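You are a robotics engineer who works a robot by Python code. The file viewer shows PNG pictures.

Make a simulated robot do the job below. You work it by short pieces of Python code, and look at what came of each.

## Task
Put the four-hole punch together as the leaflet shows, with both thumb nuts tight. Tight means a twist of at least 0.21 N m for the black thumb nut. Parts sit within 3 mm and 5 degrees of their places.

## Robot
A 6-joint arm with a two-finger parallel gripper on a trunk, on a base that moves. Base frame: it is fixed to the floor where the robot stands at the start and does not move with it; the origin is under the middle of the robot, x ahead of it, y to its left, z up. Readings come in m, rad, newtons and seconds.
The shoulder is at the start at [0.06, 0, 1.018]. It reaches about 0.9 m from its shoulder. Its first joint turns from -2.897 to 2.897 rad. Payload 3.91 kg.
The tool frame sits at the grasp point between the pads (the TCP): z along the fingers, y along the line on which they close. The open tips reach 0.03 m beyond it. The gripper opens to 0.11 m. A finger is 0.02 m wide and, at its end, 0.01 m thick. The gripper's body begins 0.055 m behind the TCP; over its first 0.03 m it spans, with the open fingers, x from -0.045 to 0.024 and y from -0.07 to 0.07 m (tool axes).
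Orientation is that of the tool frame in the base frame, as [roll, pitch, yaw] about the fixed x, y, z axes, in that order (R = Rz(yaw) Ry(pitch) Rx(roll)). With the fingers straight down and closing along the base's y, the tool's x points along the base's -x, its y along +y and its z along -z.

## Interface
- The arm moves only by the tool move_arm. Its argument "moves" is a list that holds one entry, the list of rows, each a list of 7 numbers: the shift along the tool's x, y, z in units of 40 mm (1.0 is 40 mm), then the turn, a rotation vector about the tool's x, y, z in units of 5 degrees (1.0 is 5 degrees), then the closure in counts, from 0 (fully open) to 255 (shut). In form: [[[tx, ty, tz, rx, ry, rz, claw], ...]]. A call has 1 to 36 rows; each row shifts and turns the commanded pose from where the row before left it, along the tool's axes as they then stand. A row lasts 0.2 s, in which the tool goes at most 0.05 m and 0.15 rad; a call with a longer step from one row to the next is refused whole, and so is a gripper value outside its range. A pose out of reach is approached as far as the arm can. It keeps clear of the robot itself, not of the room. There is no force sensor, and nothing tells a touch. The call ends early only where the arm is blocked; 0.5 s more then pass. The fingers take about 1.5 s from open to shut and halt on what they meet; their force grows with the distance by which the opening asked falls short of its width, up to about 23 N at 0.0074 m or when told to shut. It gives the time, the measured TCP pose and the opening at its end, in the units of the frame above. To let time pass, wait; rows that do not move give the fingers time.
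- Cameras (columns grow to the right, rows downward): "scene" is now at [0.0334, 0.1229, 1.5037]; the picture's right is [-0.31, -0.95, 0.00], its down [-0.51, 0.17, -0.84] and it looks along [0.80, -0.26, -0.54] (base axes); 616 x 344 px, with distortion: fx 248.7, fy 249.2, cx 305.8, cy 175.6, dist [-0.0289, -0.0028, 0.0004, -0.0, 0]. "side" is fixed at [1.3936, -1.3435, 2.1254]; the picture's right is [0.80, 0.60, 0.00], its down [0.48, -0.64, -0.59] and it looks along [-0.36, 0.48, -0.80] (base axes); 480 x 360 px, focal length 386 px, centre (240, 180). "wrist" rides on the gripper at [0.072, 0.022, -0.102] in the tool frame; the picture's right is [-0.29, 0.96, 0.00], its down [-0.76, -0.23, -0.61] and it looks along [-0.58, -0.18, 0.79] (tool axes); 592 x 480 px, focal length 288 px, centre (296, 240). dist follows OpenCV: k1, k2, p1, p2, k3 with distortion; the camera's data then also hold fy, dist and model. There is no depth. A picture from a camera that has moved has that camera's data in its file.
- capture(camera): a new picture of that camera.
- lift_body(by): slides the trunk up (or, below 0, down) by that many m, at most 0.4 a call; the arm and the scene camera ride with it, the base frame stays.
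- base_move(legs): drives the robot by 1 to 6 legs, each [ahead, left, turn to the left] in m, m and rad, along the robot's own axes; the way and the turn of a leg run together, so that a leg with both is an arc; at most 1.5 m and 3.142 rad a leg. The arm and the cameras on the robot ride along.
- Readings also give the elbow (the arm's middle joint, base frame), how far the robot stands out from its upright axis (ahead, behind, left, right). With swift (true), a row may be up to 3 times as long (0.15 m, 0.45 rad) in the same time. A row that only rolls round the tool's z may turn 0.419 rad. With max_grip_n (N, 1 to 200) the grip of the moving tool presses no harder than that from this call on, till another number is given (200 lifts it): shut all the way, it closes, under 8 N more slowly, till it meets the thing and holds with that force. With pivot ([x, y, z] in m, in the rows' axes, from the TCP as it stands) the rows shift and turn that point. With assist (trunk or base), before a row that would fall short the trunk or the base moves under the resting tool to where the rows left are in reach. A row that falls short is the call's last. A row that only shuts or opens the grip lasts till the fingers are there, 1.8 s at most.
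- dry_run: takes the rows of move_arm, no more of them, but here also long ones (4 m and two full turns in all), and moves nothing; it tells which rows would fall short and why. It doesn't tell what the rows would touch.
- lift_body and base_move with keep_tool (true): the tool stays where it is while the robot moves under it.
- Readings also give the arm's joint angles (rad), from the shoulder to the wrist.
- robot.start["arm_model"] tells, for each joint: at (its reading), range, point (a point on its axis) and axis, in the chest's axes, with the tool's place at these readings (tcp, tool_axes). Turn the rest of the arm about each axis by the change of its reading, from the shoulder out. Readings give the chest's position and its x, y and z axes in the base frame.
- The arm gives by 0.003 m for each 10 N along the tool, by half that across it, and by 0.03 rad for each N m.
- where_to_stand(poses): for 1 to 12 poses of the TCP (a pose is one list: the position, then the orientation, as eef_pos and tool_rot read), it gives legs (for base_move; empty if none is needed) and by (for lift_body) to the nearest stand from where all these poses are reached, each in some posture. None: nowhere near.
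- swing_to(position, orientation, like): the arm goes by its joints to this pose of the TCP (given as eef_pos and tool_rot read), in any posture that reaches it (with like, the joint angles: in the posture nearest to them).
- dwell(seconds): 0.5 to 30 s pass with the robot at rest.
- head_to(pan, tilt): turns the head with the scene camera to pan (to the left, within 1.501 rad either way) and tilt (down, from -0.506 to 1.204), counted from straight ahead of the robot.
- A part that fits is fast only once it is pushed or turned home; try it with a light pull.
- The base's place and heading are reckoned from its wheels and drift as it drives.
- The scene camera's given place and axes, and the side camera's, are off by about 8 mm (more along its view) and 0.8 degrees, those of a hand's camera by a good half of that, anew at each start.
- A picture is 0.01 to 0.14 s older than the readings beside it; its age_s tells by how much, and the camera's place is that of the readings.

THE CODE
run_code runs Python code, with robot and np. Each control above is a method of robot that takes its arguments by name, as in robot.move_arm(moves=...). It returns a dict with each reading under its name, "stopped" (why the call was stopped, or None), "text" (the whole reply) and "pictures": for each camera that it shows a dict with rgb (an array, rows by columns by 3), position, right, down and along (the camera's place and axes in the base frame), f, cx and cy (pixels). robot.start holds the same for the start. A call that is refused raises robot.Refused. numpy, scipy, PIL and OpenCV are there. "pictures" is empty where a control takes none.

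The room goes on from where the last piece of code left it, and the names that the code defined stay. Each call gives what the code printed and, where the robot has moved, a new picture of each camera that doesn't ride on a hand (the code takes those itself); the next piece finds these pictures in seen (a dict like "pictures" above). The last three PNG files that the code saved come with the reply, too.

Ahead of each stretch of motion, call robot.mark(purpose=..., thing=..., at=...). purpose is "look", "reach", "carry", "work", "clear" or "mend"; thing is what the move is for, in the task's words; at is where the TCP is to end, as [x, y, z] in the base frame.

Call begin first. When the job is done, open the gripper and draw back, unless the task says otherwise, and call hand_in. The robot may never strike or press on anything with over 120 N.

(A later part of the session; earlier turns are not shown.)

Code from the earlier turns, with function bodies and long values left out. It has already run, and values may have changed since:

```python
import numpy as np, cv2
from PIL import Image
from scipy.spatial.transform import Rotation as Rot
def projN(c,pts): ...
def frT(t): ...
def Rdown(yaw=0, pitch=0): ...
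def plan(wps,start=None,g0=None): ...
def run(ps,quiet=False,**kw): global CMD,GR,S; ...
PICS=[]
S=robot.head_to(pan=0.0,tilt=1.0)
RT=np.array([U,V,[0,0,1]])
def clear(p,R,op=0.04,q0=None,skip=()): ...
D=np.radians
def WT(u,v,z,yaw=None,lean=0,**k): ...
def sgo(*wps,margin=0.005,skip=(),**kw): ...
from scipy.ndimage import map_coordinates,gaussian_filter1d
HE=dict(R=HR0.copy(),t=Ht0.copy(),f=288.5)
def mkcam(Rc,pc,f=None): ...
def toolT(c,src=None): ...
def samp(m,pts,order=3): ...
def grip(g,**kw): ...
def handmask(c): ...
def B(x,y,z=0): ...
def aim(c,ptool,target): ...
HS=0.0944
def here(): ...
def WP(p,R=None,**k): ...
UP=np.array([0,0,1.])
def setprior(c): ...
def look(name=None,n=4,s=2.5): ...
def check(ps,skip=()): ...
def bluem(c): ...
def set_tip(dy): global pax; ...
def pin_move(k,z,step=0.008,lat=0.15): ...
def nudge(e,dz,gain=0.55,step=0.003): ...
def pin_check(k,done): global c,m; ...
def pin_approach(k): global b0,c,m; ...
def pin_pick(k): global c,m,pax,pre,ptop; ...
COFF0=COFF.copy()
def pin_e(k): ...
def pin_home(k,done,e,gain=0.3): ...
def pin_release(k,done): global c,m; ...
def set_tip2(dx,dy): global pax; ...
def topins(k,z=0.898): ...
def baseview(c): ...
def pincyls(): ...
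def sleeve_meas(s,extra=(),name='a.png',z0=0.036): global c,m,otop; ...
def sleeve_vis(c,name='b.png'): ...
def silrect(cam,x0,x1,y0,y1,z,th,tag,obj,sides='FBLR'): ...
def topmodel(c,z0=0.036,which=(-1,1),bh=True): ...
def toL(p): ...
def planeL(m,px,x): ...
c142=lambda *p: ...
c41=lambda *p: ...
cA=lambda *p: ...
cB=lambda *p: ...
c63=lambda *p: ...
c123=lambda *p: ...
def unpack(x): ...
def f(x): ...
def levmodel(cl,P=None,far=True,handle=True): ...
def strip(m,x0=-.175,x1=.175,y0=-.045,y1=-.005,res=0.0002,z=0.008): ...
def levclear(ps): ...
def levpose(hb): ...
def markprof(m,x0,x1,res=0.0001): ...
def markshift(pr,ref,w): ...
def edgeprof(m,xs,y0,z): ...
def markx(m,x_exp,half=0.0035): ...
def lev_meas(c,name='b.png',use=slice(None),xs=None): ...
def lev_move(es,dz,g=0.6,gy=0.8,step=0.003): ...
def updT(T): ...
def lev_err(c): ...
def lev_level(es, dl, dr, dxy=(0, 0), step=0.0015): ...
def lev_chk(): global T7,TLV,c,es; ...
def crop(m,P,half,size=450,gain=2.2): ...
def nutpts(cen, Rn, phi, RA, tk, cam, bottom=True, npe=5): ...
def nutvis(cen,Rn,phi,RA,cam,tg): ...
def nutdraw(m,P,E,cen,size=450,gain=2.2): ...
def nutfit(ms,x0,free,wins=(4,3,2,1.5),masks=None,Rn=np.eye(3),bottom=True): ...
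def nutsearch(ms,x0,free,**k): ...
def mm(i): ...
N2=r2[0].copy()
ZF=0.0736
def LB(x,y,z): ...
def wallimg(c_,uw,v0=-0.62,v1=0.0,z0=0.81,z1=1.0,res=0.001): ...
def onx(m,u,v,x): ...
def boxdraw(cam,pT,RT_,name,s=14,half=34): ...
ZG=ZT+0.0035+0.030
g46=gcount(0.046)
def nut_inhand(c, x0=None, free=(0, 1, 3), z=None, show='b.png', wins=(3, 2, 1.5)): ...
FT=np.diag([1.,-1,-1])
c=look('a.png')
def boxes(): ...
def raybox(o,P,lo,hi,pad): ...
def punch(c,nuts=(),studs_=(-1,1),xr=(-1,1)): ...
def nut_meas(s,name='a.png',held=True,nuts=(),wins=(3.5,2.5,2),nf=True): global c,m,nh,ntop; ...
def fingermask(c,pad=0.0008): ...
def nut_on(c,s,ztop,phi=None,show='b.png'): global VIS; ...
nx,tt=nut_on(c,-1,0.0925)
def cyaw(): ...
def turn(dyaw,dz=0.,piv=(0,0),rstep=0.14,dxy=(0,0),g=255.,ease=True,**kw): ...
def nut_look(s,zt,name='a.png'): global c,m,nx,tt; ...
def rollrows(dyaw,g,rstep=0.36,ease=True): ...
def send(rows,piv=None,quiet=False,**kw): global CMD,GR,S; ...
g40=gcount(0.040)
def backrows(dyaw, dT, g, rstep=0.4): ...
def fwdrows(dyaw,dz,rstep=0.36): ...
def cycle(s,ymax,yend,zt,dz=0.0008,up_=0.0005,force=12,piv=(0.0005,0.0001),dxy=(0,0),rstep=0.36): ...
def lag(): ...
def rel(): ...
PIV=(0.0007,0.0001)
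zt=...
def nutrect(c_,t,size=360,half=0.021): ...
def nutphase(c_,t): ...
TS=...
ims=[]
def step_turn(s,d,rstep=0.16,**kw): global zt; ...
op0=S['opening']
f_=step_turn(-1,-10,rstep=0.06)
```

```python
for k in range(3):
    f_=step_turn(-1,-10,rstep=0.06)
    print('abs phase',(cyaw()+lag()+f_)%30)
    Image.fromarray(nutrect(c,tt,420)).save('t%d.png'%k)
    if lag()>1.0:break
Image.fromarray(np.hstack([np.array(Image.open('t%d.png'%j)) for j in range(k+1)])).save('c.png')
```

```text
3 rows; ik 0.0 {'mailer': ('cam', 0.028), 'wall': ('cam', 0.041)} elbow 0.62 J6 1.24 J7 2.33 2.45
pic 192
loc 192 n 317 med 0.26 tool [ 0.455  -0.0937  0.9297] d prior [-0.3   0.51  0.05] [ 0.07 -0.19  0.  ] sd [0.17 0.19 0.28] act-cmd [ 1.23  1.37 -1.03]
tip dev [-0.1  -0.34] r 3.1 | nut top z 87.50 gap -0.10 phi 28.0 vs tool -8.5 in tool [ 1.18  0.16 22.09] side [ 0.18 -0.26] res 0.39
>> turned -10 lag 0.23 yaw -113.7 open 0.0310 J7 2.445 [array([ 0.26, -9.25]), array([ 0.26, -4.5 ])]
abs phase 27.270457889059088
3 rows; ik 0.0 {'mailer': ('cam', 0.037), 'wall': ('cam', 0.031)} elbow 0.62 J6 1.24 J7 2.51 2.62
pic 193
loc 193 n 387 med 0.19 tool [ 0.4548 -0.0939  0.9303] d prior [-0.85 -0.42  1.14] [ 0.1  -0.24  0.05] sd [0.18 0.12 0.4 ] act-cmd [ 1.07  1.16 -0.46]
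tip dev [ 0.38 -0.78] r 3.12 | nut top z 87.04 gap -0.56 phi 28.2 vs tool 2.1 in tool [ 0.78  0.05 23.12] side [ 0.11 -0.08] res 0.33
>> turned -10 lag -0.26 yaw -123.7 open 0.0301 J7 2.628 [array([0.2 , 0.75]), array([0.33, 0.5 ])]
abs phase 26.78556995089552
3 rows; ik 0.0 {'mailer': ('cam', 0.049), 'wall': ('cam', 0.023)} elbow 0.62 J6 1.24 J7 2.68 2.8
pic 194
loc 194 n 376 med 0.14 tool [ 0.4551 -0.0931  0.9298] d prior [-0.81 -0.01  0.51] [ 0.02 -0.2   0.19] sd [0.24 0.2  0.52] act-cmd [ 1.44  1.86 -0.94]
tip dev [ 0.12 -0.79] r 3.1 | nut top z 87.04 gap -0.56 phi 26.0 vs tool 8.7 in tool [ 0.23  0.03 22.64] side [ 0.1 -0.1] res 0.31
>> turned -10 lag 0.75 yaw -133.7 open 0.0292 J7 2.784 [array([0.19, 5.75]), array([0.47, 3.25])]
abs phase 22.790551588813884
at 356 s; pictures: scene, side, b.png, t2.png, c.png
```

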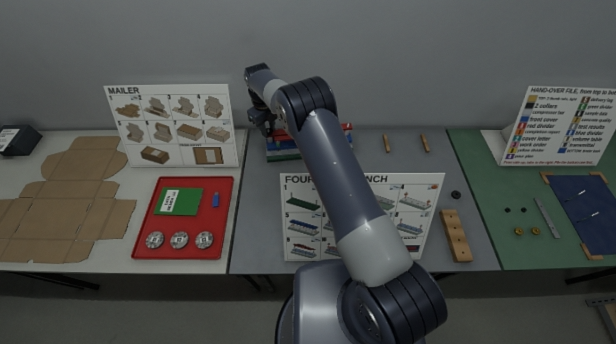

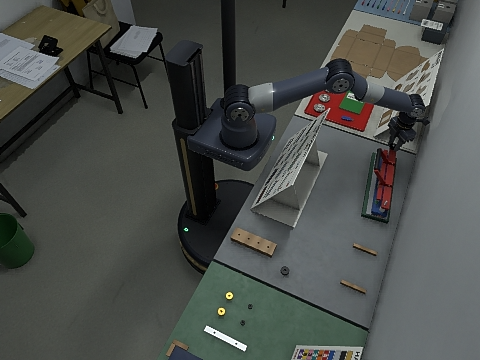

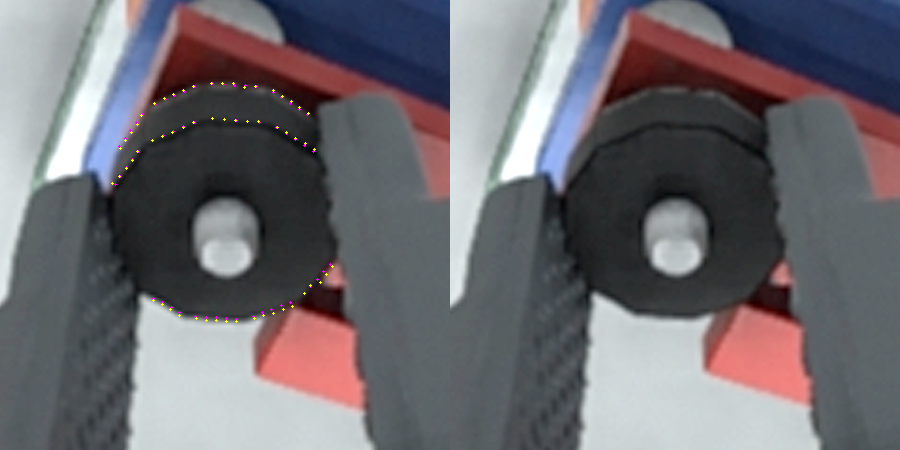

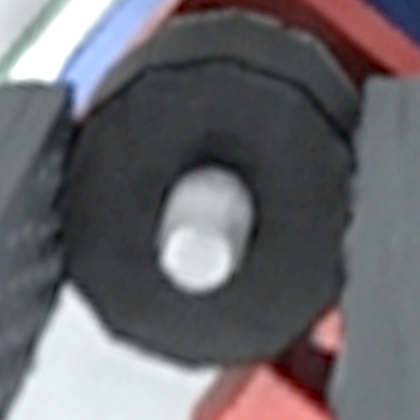

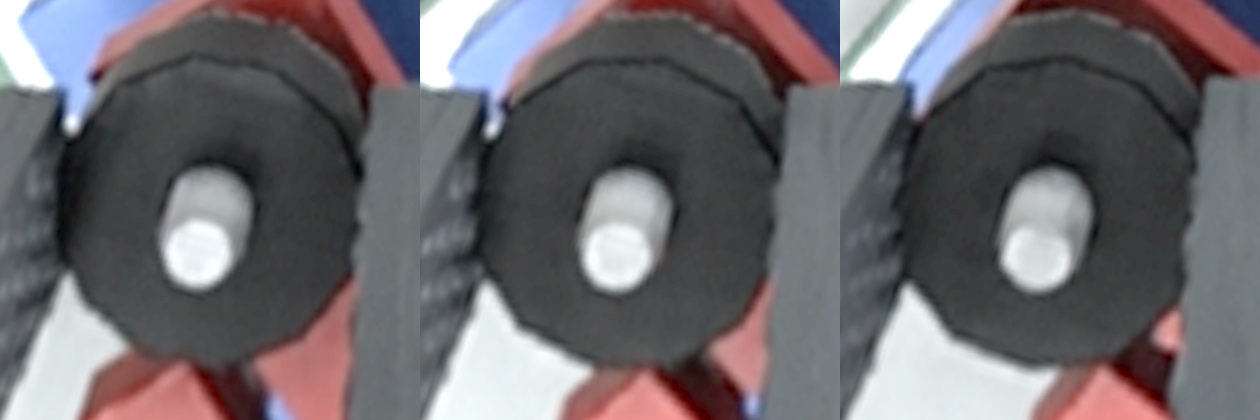

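```python
f_=step_turn(-1,-4,rstep=0.035)
print('abs phase',(cyaw()+lag()+f_)%30, 'vision yaw - cmd',np.degrees(Rot.from_matrix(c['ref'][1]@c['cmdR'].T).as_rotvec()).round(2))
for i in range(183,len(PICS)):
    q=PICS[i];print(i,np.degrees(Rot.from_matrix(q['ref'][1]@q['cmdR'].T).as_rotvec())[2].round(2),np.degrees(Rot.from_matrix(RT@q['tool'][1]@q['cmdR'].T).as_rotvec())[2].round(2))
```

```text
2 rows; ik 0.0 {'wall': ('cam', 0.02)} elbow 0.62 J6 1.24 J7 2.83 2.87
pic 195
loc 195 n 349 med 0.18 tool [ 0.4552 -0.093   0.9299] d prior [-0.63  0.02  0.52] [-0.   -0.25  0.06] sd [0.23 0.21 0.47] act-cmd [ 1.66  1.9  -0.81]
tip dev [ 0.07 -0.75] r 3.11 | nut top z 87.05 gap -0.55 phi 23.5 vs tool 10.5 in tool [ 0.12 -0.   22.75] side [ 0.09 -0.08] res 0.31
>> turned -4 lag 0.68 yaw -137.7 open 0.0290 J7 2.855 [array([0.16, 8.25]), array([ 0.4, 14.5])]
abs phase 21.22195069719811 vision yaw - cmd [-0.25  0.03  0.66]
183 -0.19 -0.37
184 -0.16 -0.2
185 -0.24 -0.21
186 0.14 0.01
187 -0.0 0.07
188 0.02 -0.11
189 -0.05 -0.05
190 0.25 0.22
191 0.55 0.6
192 0.22 0.23
193 -0.23 -0.26
194 0.99 0.75
195 0.66 0.68
at 357 s; pictures: scene, side, a.png, b.png, c.png
```

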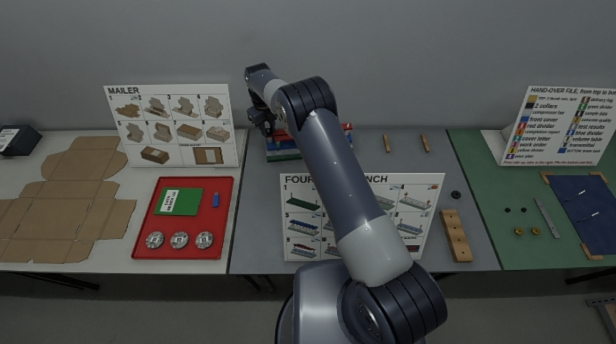

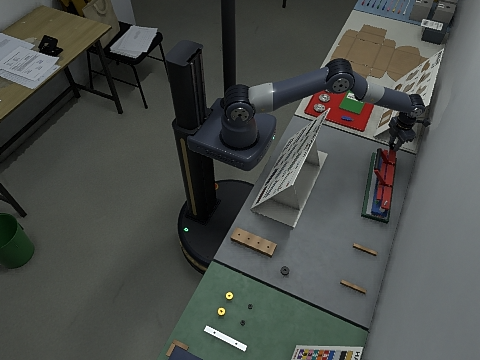

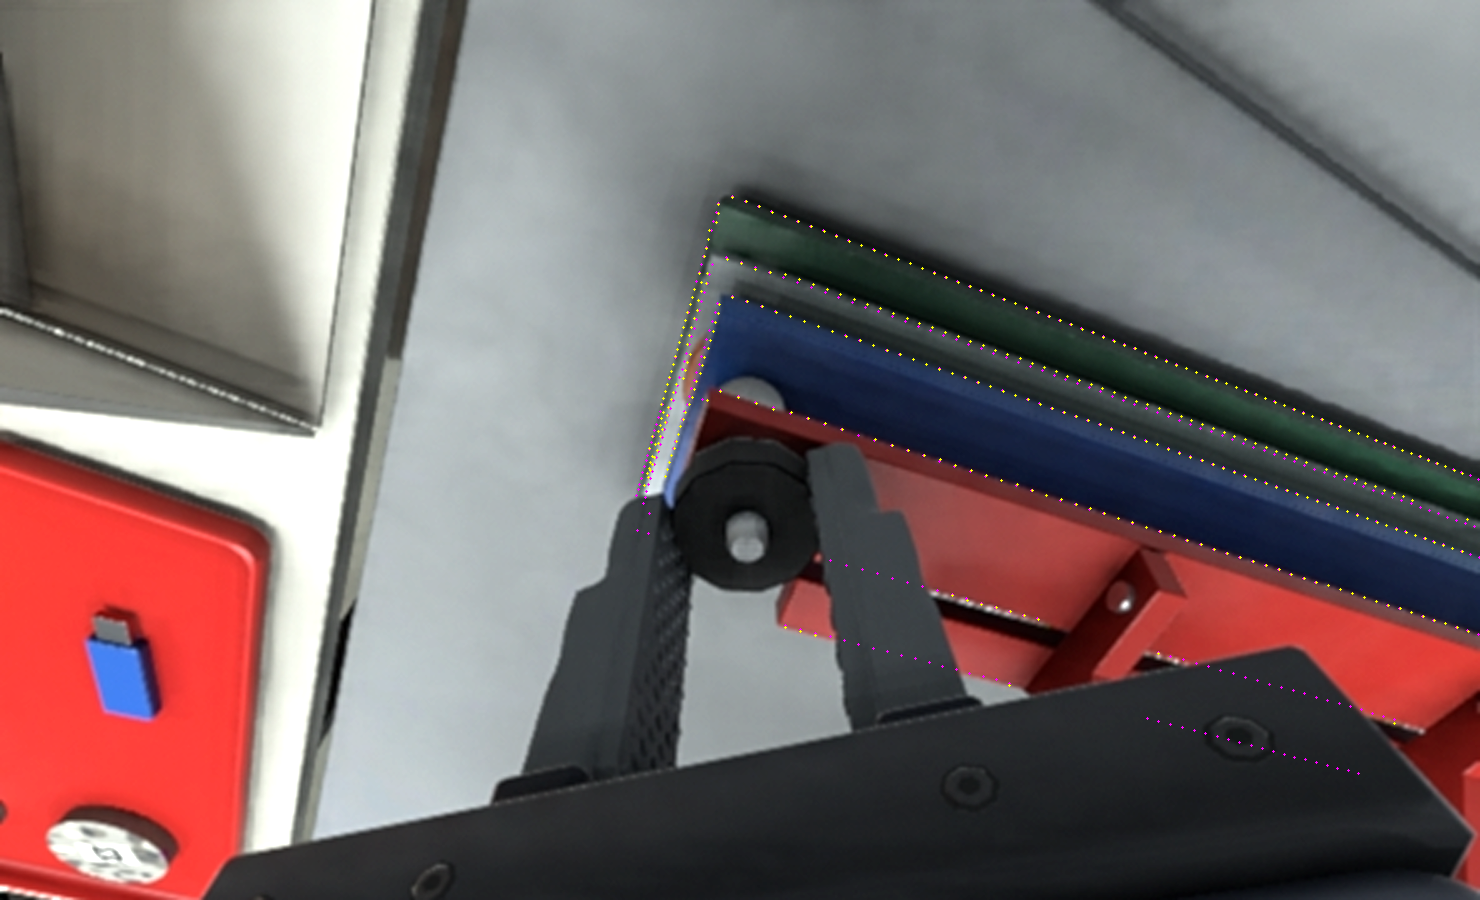

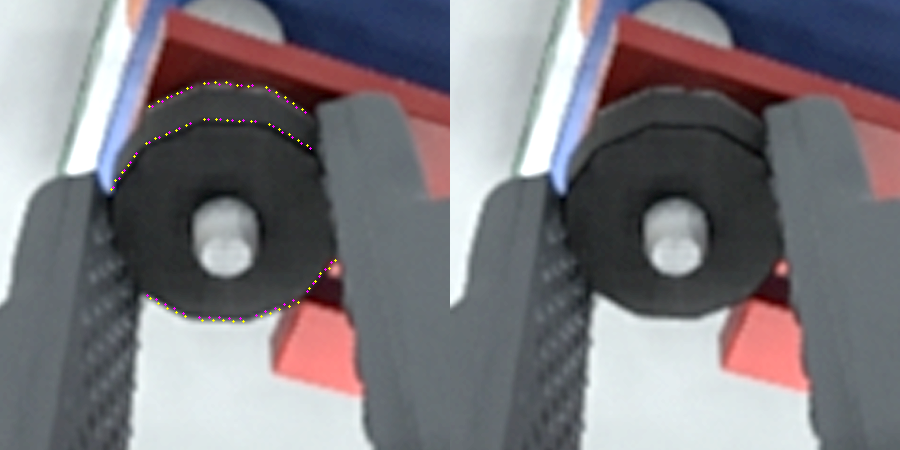

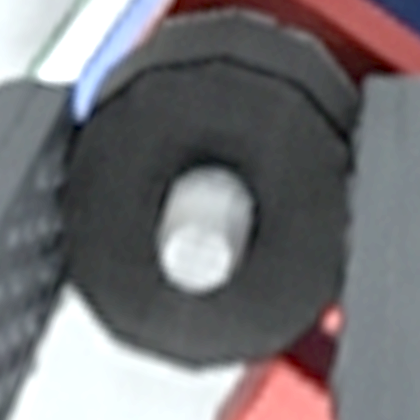

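```python
send([[0,0,0,0,0,0,g40]]+backrows(17.0-cyaw(),[0,0,-0.0005],g40),piv=PIV)
zt=nut_look(-1,0.088);o=nutphase(c,tt);print(o,'abs',(cyaw()+lag()+o[0][1])%30)
Image.fromarray(nutrect(c,tt,420)).save('c.png')
```

```text
10 rows; ik 0.0 {'mailer': ('cam', 0.025), 'wall': ('cam', 0.02), 'handle': ('body', 0.044)} elbow 0.61 J6 1.24 J7 0.17 2.87
t 359.7 T [ 0.4572 -0.0934  0.9285] err mm [ 2.3  1.  -1.7] rot deg [-0.31 -0.1  -0.01] open 0.0399 q [-0.459, 1.297, 0.0, 0.599, -0.003, 1.246, 0.166] chestz 1.1422
pic 196
loc 196 n 261 med 0.25 tool [ 0.4572 -0.0937  0.9275] d prior [ 0.5  -0.04 -1.36] [-0.04  0.13 -0.05] sd [0.19 0.18 0.31] act-cmd [ 2.36  0.67 -2.76]
tip dev [ 0.23 -0.08] r 3.12 | nut top z 88.10 gap 0.50 phi 23.8 vs tool 6.9 in tool [ 0.92  1.07 19.25] side [0.03 0.15] res 0.16
[array([0.03, 4.5 ]), array([0.07, 4.  ])] abs 21.493667520468502
at 360 s; pictures: scene, side, a.png, b.png, c.png
```

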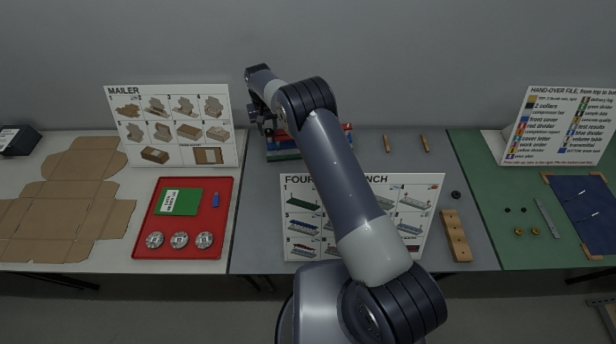

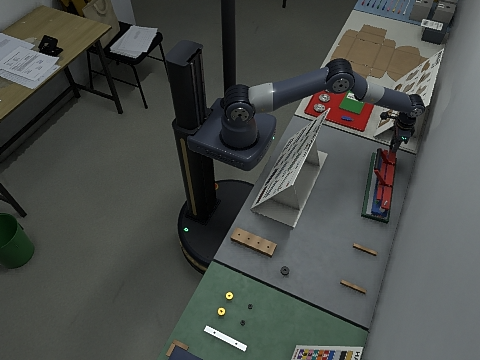

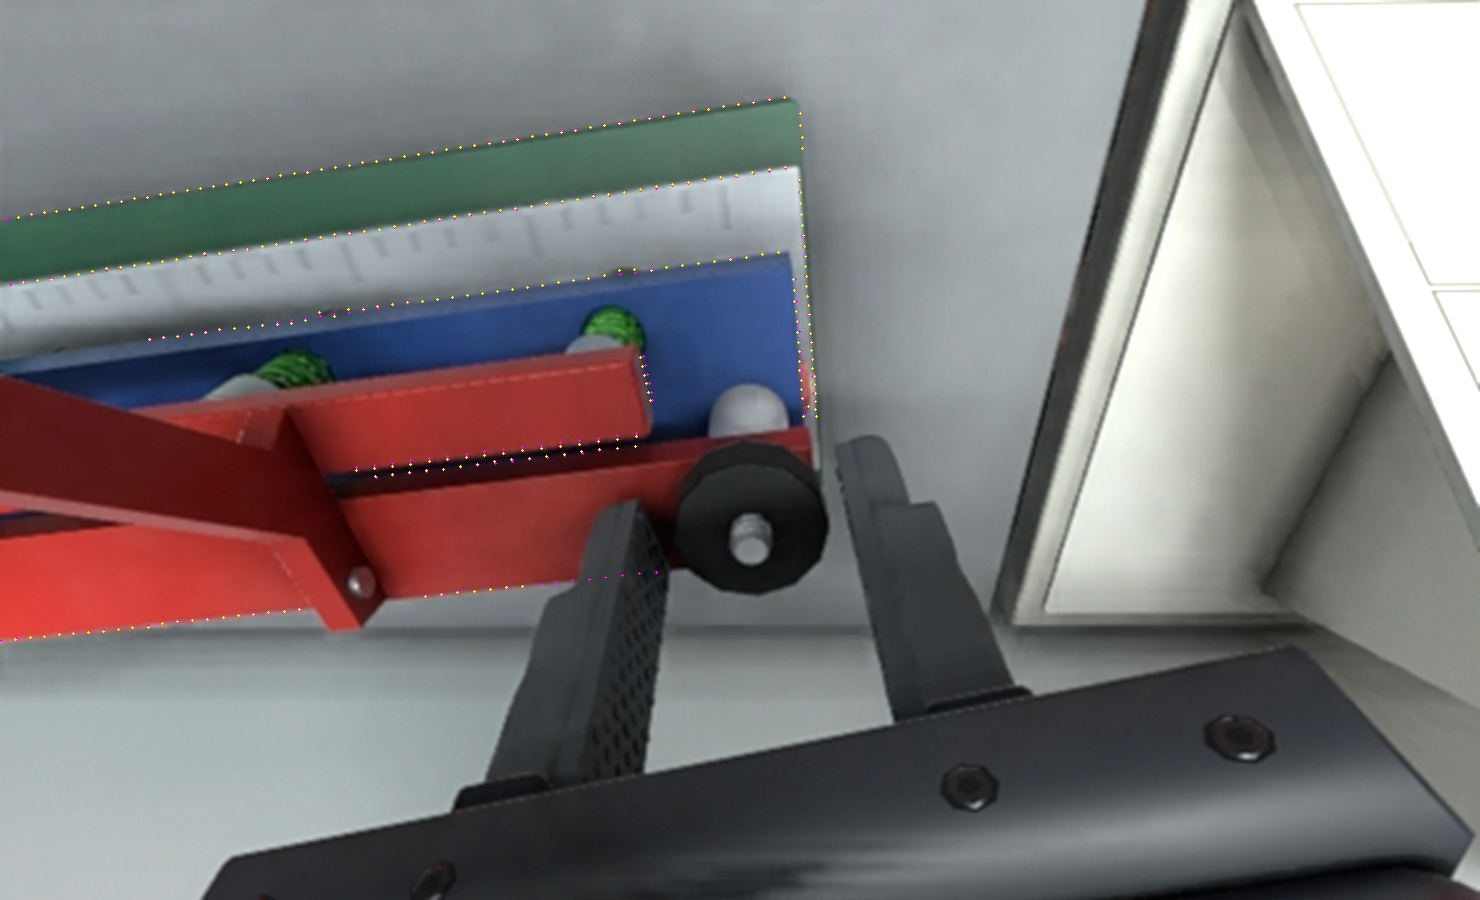

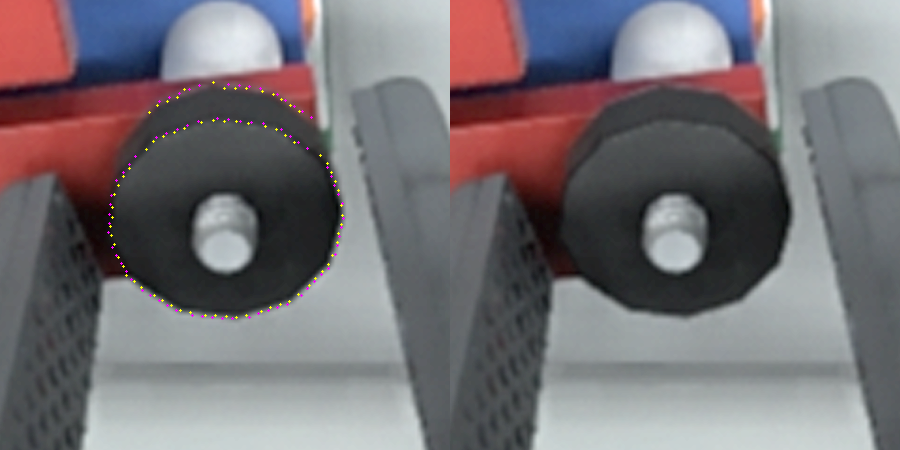

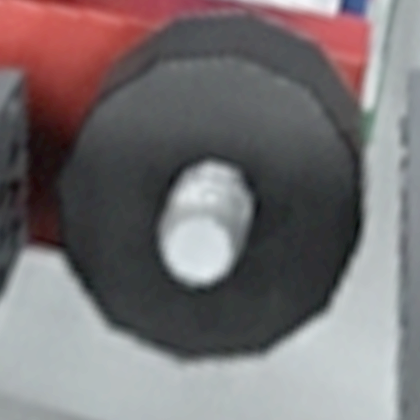

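```python
grip(255,max_grip_n=200);print('lag',lag())
for k in range(2):
    f_=step_turn(-1,-8,rstep=0.05);zt=0.088
    print('abs phase',(cyaw()+lag()+f_)%30)
    if lag()>0.95:break
```

```text
t 360.5 T [ 0.4556 -0.0934  0.9283] err mm [ 0.8  1.  -1.9] rot deg [-0.34 -0.05 -0.01] open 0.0311 q [-0.461, 1.3, 0.0, 0.592, -0.003, 1.253, 0.168] chestz 1.1422
lag -0.006172260184853897
3 rows; ik 0.0 {'handle': ('body', 0.049)} elbow 0.61 J6 1.24 J7 0.21 0.31
pic 197
loc 197 n 307 med 0.22 tool [ 0.4579 -0.0925  0.9275] d prior [ 0.52  0.87 -1.03] [0.02 0.11 0.04] sd [0.18 0.12 0.28] act-cmd [ 3.    1.96 -2.76]
tip dev [-0.28 -0.02] r 3.14 | nut top z 88.15 gap 0.55 phi 19.3 vs tool 10.4 in tool [ 1.76  0.27 19.22] side [ 0.32 -0.03] res 0.15
>> turned -8 lag -0.08 yaw 9.0 open 0.0302 J7 0.307 [array([ 0.03, 13.25]), array([ 0.26, 13.  ])]
abs phase 22.165025307720796
3 rows; ik 0.0 {'handle': ('body', 0.046)} elbow 0.61 J6 1.24 J7 0.35 0.45
pic 198
loc 198 n 340 med 0.21 tool [ 0.4576 -0.0929  0.9277] d prior [ 0.47  0.46 -0.86] [-0.05  0.12 -0.07] sd [0.18 0.13 0.28] act-cmd [ 2.7   1.73 -2.56]
tip dev [-0.11  0.17] r 3.13 | nut top z 87.98 gap 0.38 phi 21.7 vs tool -9.1 in tool [ 1.32  0.24 19.57] side [ 0.31 -0.03] res 0.17
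>> turned -8 lag -0.05 yaw 1.0 open 0.0291 J7 0.447 [array([ 0.04, -9.  ]), array([ 0.23, -9.25])]
abs phase 21.95068907465649
at 363 s; pictures: scene, side, a.png, b.png, c.png
```

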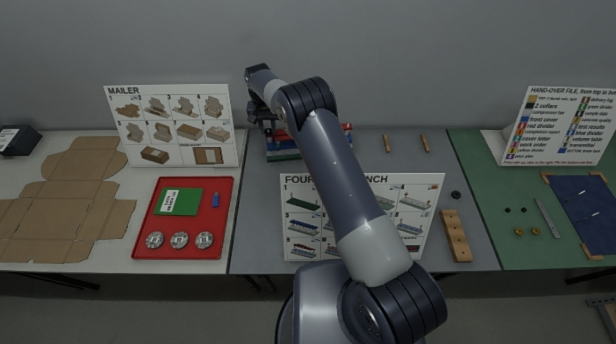

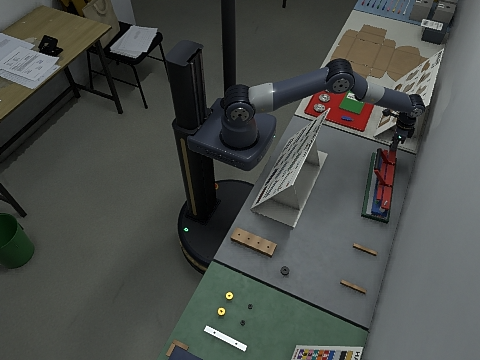

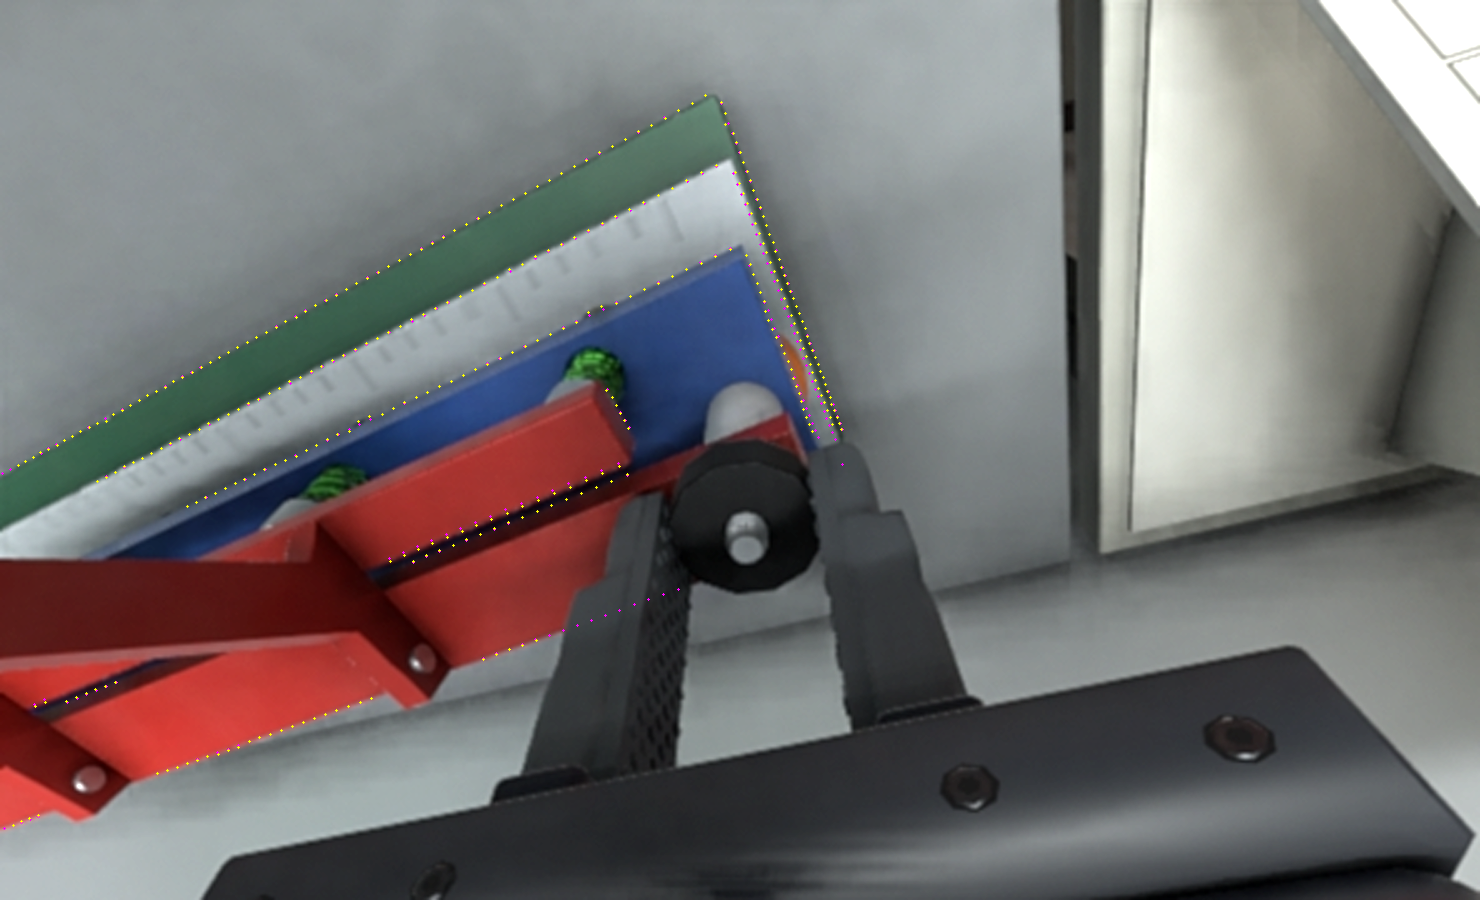

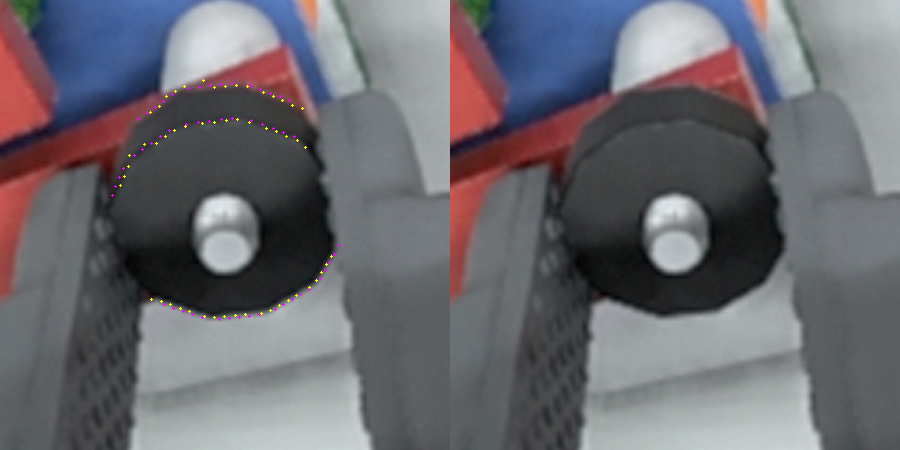

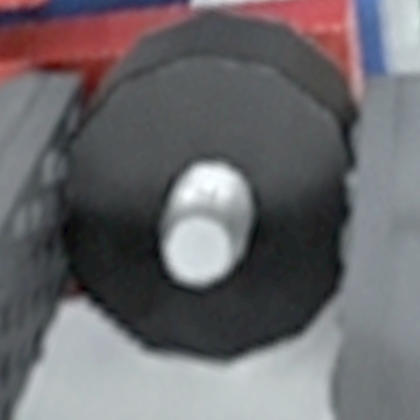

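```python
for k in range(3):
    f_=step_turn(-1,-7,rstep=0.065);zt=0.088
    print('abs phase',(cyaw()+lag()+f_)%30)
    if lag()>0.95 or S['opening']>0.0306:break
```

```text
2 rows; ik 0.0 {'handle': ('body', 0.045)} elbow 0.62 J6 1.24 J7 0.51 0.57
pic 199
loc 199 n 357 med 0.2 tool [ 0.4572 -0.093   0.9283] d prior [ 0.29  0.61 -0.33] [-0.02  0.01  0.06] sd [0.18 0.12 0.3 ] act-cmd [ 2.36  1.7  -1.95]
tip dev [-0.02  0.23] r 3.15 | nut top z 88.09 gap 0.49 phi 14.9 vs tool -10.1 in tool [ 0.9   0.2  20.08] side [ 0.08 -0.04] res 0.15
>> turned -7 lag 0.88 yaw -6.0 open 0.0291 J7 0.552 [array([ 0.09, -6.5 ]), array([ 0.17, -6.5 ])]
abs phase 18.377597698340896
2 rows; ik 0.0 {'handle': ('body', 0.046)} elbow 0.62 J6 1.24 J7 0.63 0.69
pic 200
loc 200 n 334 med 0.19 tool [ 0.4572 -0.0933  0.9286] d prior [ 0.02  0.52 -0.27] [ 0.09 -0.06  0.01] sd [0.17 0.12 0.31] act-cmd [ 2.37  1.44 -1.67]
tip dev [0.26 0.15] r 3.17 | nut top z 88.07 gap 0.47 phi 13.9 vs tool -4.0 in tool [ 0.95  0.09 20.38] side [ 0.11 -0.  ] res 0.21
>> turned -7 lag 0.93 yaw -13.0 open 0.0291 J7 0.674 [array([ 0.2, -6. ]), array([ 0.21, -5.  ])]
abs phase 11.93419093961236
2 rows; ik 0.0 {'handle': ('body', 0.048)} elbow 0.62 J6 1.24 J7 0.75 0.81
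pic 201
loc 201 n 294 med 0.21 tool [ 0.4571 -0.0935  0.9284] d prior [-0.09  0.24 -0.43] [ 0.07 -0.07 -0.02] sd [0.19 0.17 0.35] act-cmd [ 2.32  1.37 -1.82]
tip dev [ 0.07 -0.12] r 3.13 | nut top z 88.15 gap 0.55 phi 17.3 vs tool 6.6 in tool [ 1.38  0.14 20.14] side [ 0.08 -0.16] res 0.39
>> turned -7 lag 0.71 yaw -20.0 open 0.0298 J7 0.801 [array([0.21, 0.  ]), array([0.22, 0.25])]
abs phase 10.714351463675374
at 365 s; pictures: scene, side, a.png, b.png, c.png
```

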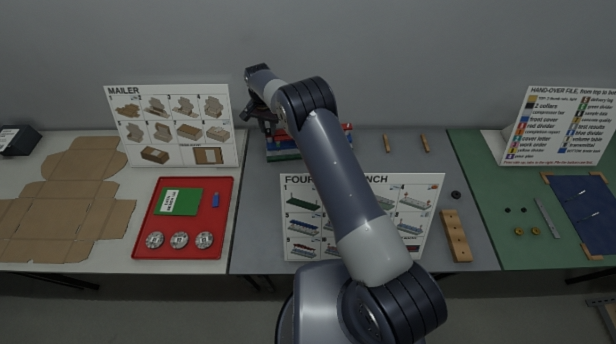

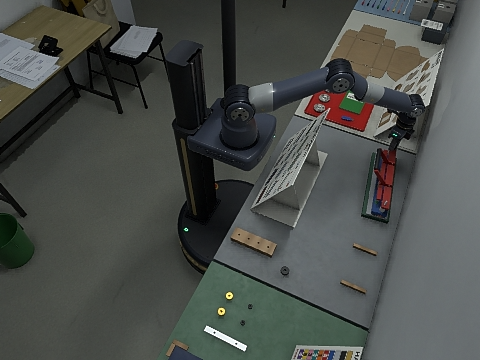

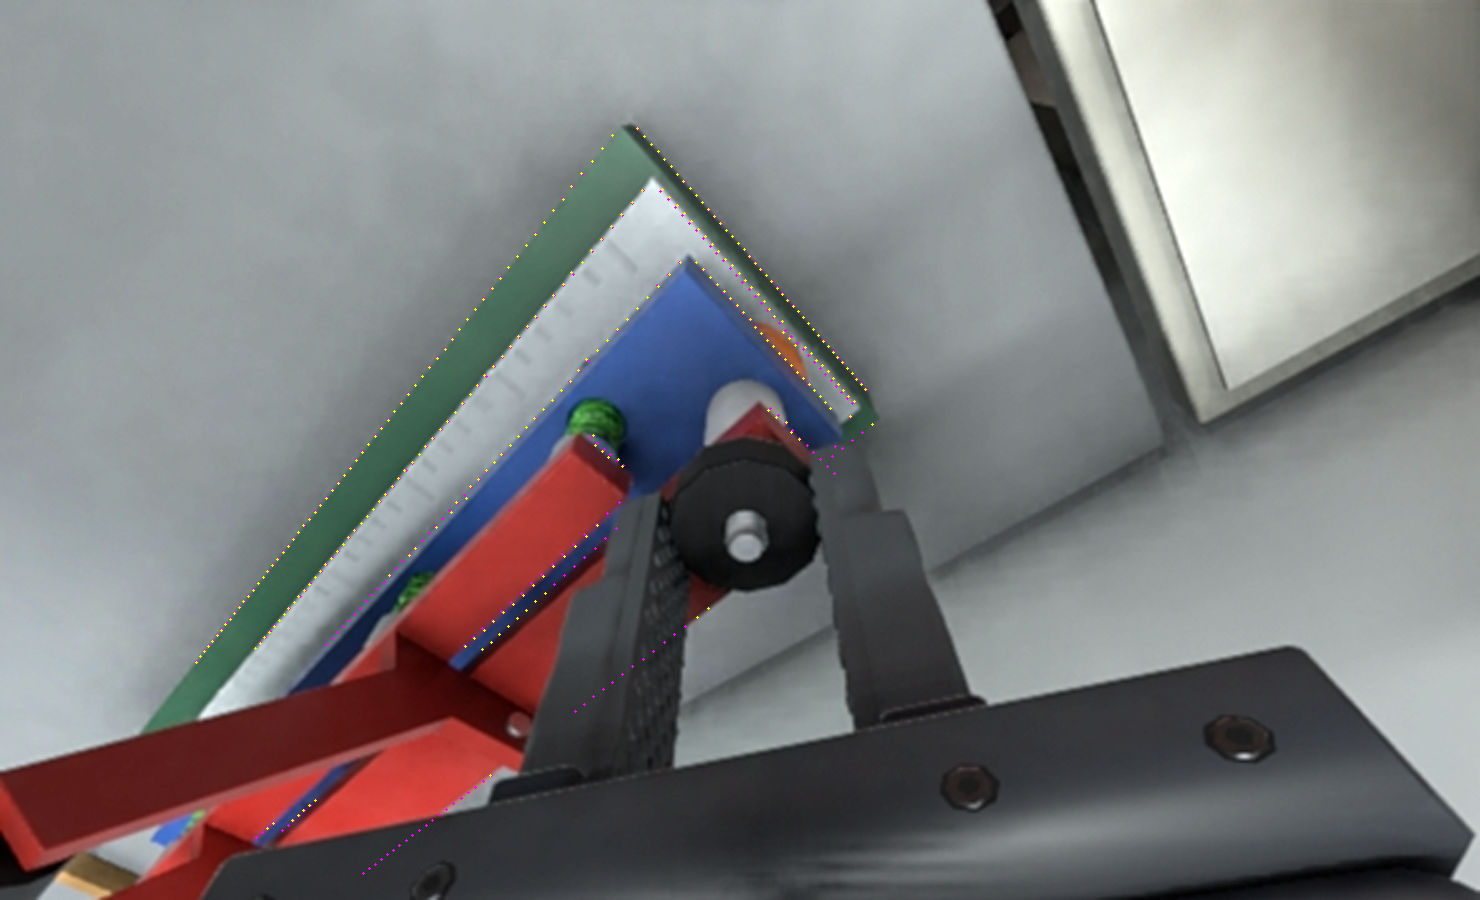

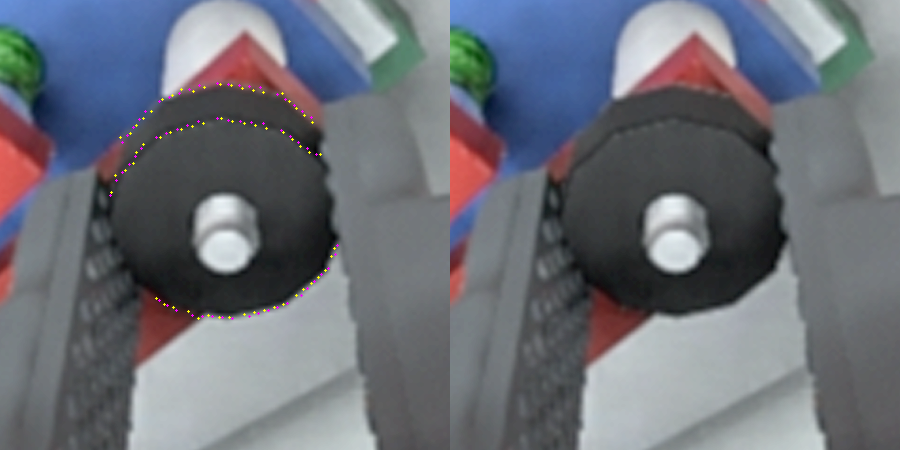

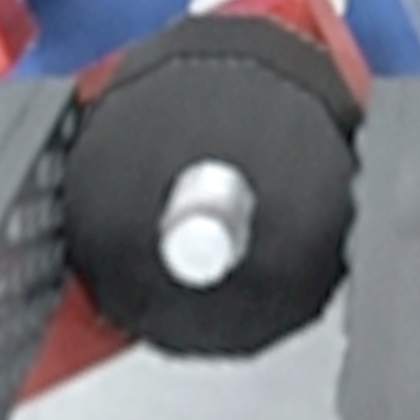

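```python
p0=here();y0=cyaw();COFF=COFF0.copy()+[0.0008,0,-0.0005]
y2=60+((np.degrees(N2[3])+15)%30-15)
pk=np.array([N2[0],N2[1],ZG+0.024])-COFF
robot.mark(purpose='clear',thing='black thumb nut',at=[float(x) for x in frT(p0+0.05*UP)])
grip(g46)
wps=[WT(p0[0],p0[1],p0[2]+0.06,y0,g=g46,r=0.02,step=0.035),WT(0.43,-0.17,1.03,-5,g=g46,r=0.035,step=0.048),WT(0.385,-0.40,1.03,20,g=g46,r=0.05,step=0.048),WT(0.30,-0.66,0.96,50,g=g46,r=0.05,step=0.048),WT(pk[0]+0.004,pk[1]+0.012,pk[2]+0.025,y2,g=g46,r=0.015,step=0.04),WT(*pk,y2,g=g46,step=0.02)]
ps=plan(wps);mg,e_=check(ps,('stud',));print(y2,mg,e_)
```

```text
t 366.2 T [ 0.457  -0.0932  0.9291] err mm [ 2.2  1.6 -1.1] rot deg [-0.37 -0.29 -0.26] open 0.0458 q [-0.461, 1.297, 0.0, 0.595, -0.005, 1.248, 0.819] chestz 1.1422
20 rows; ik 0.0 {'handle': ('f', 0.027)} elbow 0.61 J6 0.8 J7 -1.85 0.81
60.03894657185102 0.027 5.132567684279133e-08
at 366 s; pictures: scene, side
```

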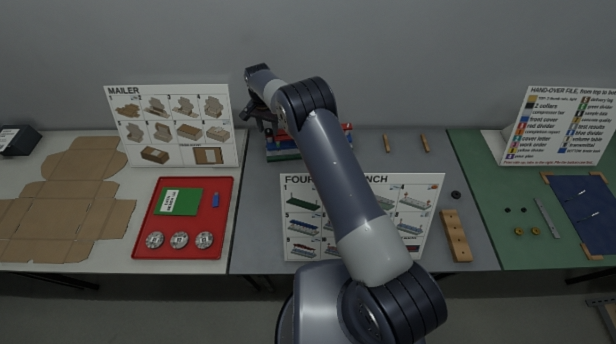

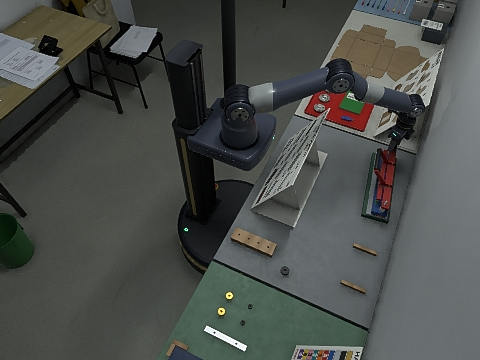

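```python
robot.mark(purpose='reach',thing='black thumb nut',at=[float(x) for x in frT([N2[0],N2[1],ZG])])
run(ps)
c=look('a.png');m=setprior(c)
N2[2]=0.8143;N2[4]=0.01535;N2[5]=0.0101
r=nutsearch([m],N2,[0,1,3],masks=[handmask(c)]);print(r[:3],np.degrees(r[0][3]))
p,R=toolT(c);t_=R.T@(r[0][:3]-p);print(t_,nutphase(c,t_),'tool yaw',np.degrees(np.arctan2(-R[1,0],-R[0,0])))
Image.fromarray(np.hstack([r[3][0],nutrect(c,t_,450)])).save('b.png')
```

```text
t 371.4 T [ 0.2486 -0.7708  0.8587] err mm [ 0.3  1.9 -0.5] rot deg [-0.28  0.25 -0.19] open 0.0458 q [0.799, 1.147, 0.0, 1.197, -0.01, 0.796, -1.834] chestz 1.142
pic 202
(array([ 0.25  , -0.7711,  0.8143,  0.0015,  0.0154,  0.0101]), 0.1429764218125929, 80) 0.08588485020276285
[-0.0007  0.      0.0439] [array([0.05, 0.  ]), array([0.13, 0.  ])] tool yaw 59.86939986475378
at 371 s; pictures: scene, side, a.png, b.png
```

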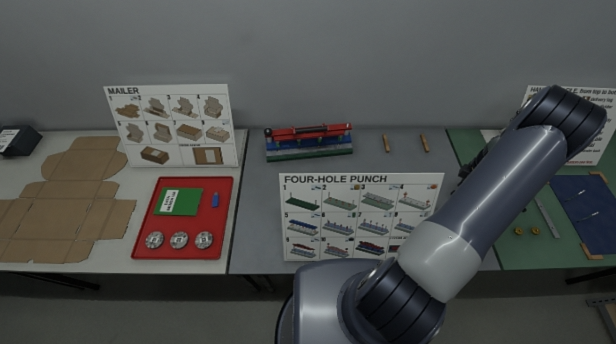

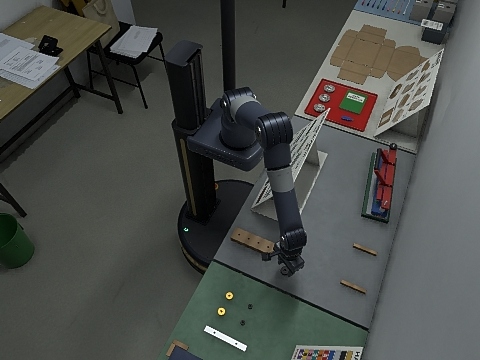

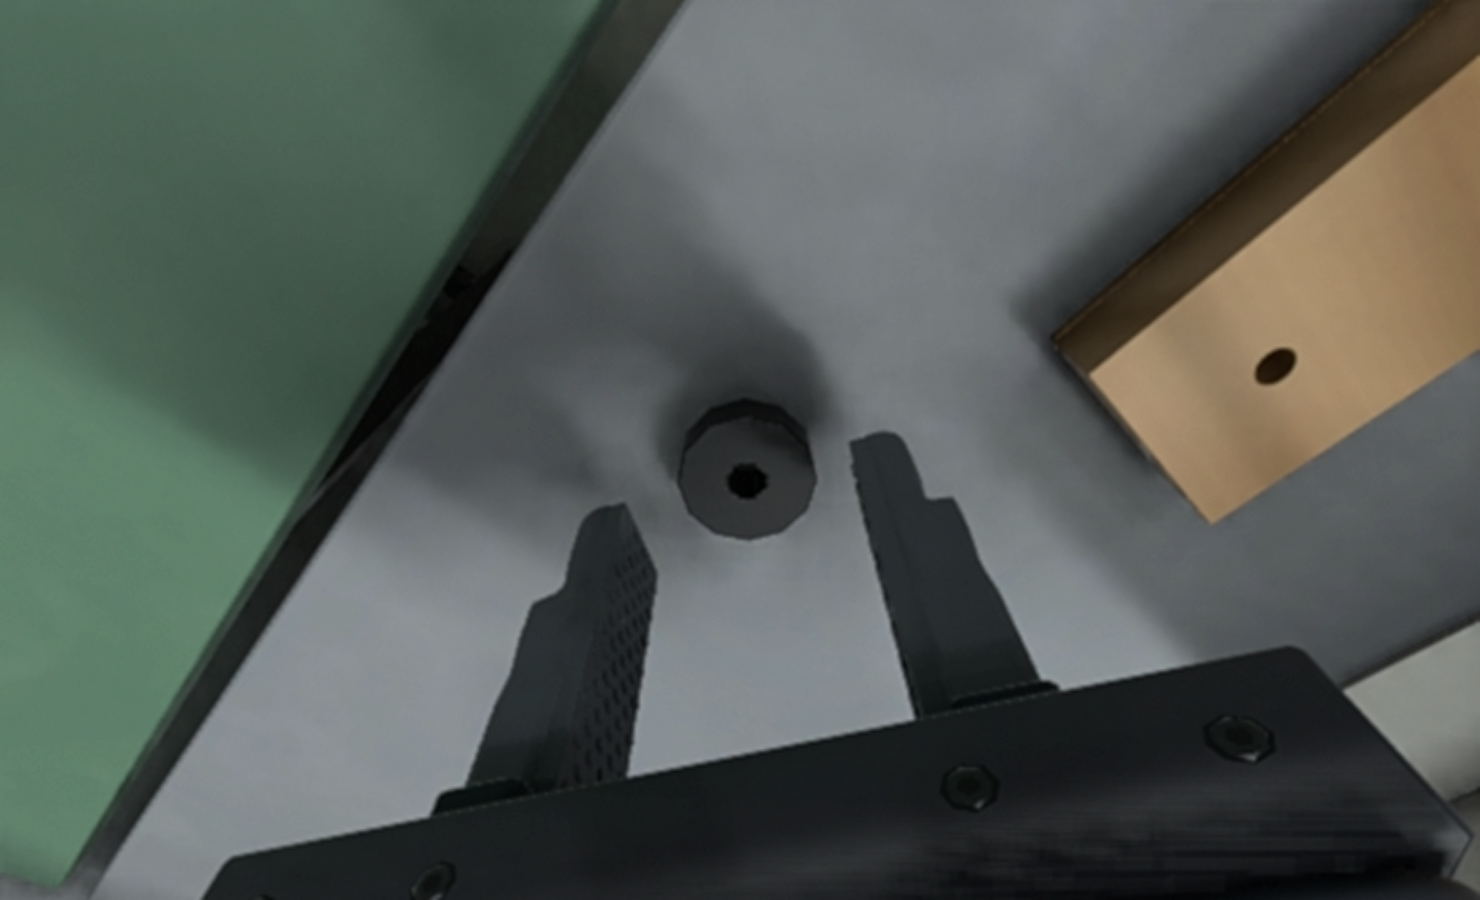

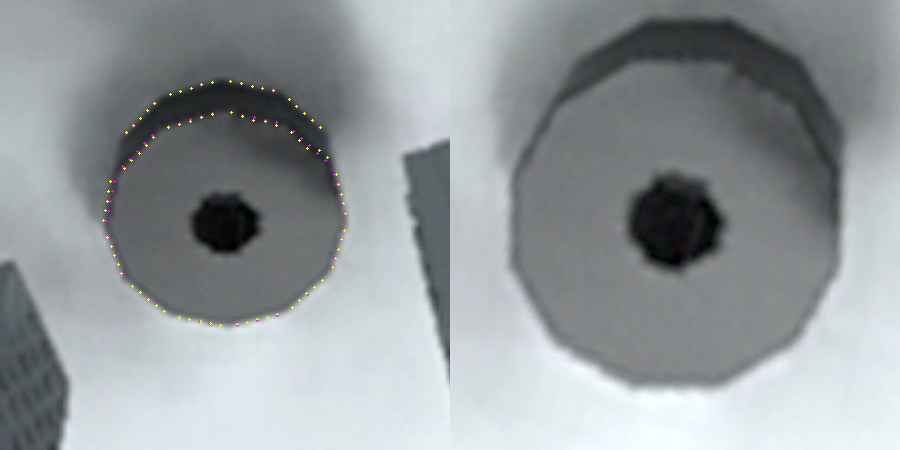

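```python
nb=r[0].copy()
tg=aim(c,[0,0,0.0195],nb[:3]);d=tg-here();print(d*1e3);tg=here()+np.r_[d[:2]*0.7,d[2]]
sgo(WP(tg,step=0.012));grip(255,max_grip_n=22)
c=look('a.png');p,R=toolT(c);m=setprior(c);p,R=toolT(c);zt_=(R.T@(nb[:3]-p))[2];print('z in tool',zt_)
nh=nut_inhand(c,z=-zt_);ntop=FT@nh[:3]
for yaw in range(-130,160,10):
    out=[]
    for zz in(ZF+0.004+0.030,HS+0.02+0.033):
        q0=np.array(S['joint angles']);q0[0]=0;q0[6]=-D(yaw)
        q,e,o=clear(frT(B(.15,.025,zz)),Rdown(D(yaw)),0.04,q0,('stud',));out.append(o['wall'])
    print(yaw,q[6].round(2),out)
```

```text
[  0.2233   0.448  -24.4275]
3 rows; ik 0.0 {} elbow 1.18 J6 0.77 J7 -1.85 -1.85
t 372.5 T [ 0.25   -0.7718  0.8347] err mm [ 1.6  0.6 -0.1] rot deg [-0.28  0.25 -0.19] open 0.0458 q [0.798, 1.197, 0.0, 1.182, -0.01, 0.763, -1.833] chestz 1.142
t 373.2 T [ 0.2497 -0.7721  0.8352] err mm [1.3 0.3 0.4] rot deg [-0.1  -0.12 -0.13] open 0.0299 q [0.801, 1.196, 0.0, 1.185, -0.002, 0.756, -1.841] chestz 1.142
pic 203
z in tool 0.02023916360170722
nut in hand xyz mm [-0.54  0.01 20.24] phi 0.7 RA 15.35 res 0.18 60
-130 2.26 [('cam', -0.011), ('cam', -0.011)]
-120 2.09 [('cam', -0.002), ('cam', -0.002)]
-110 1.91 [('cam', 0.009), ('cam', 0.009)]
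-100 1.74 [('body2', 0.018), ('body2', 0.018)]
-90 1.56 [('body2', 0.022), ('body2', 0.022)]
-80 1.39 [('body2', 0.019), ('body2', 0.019)]
-70 1.21 [('body2', 0.017), ('body2', 0.017)]
-60 1.04 [('body2', 0.017), ('body2', 0.017)]
-50 0.87 [('body2', 0.018), ('body2', 0.018)]
-40 0.69 [('box', 0.022), ('box', 0.022)]
-30 0.52 [('box', 0.023), ('box', 0.023)]
-20 0.34 [('box', 0.025), ('box', 0.025)]
-10 0.17 [('box', 0.03), ('box', 0.03)]
0 -0.01 [('box', 0.036), ('box', 0.036)]
10 -0.18 [('box', 0.031), ('box', 0.031)]
20 -0.36 [('box', 0.026), ('box', 0.026)]
30 -0.53 [('box', 0.023), ('box', 0.023)]
40 -0.71 [('box', 0.022), ('box', 0.022)]
50 -0.88 [('body2', 0.019), ('body2', 0.019)]
60 -1.05 [('body2', 0.017), ('body2', 0.017)]
70 -1.23 [('body2', 0.017), ('body2', 0.017)]
80 -1.4 [('body2', 0.018), ('body2', 0.018)]
90 -1.58 [('body2', 0.022), ('body2', 0.022)]
100 -1.75 [('body2', 0.019), ('body2', 0.019)]
110 -1.93 [('body2', 0.017), ('body2', 0.017)]
120 -2.1 [('body2', 0.017), ('body2', 0.017)]
130 -2.28 [('body2', 0.018), ('body2', 0.018)]
140 -2.45 [('cam', 0.015), ('cam', 0.015)]
150 -2.63 [('cam', 0.003), ('cam', 0.003)]
at 373 s; pictures: scene, side, a.png, b.png
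```

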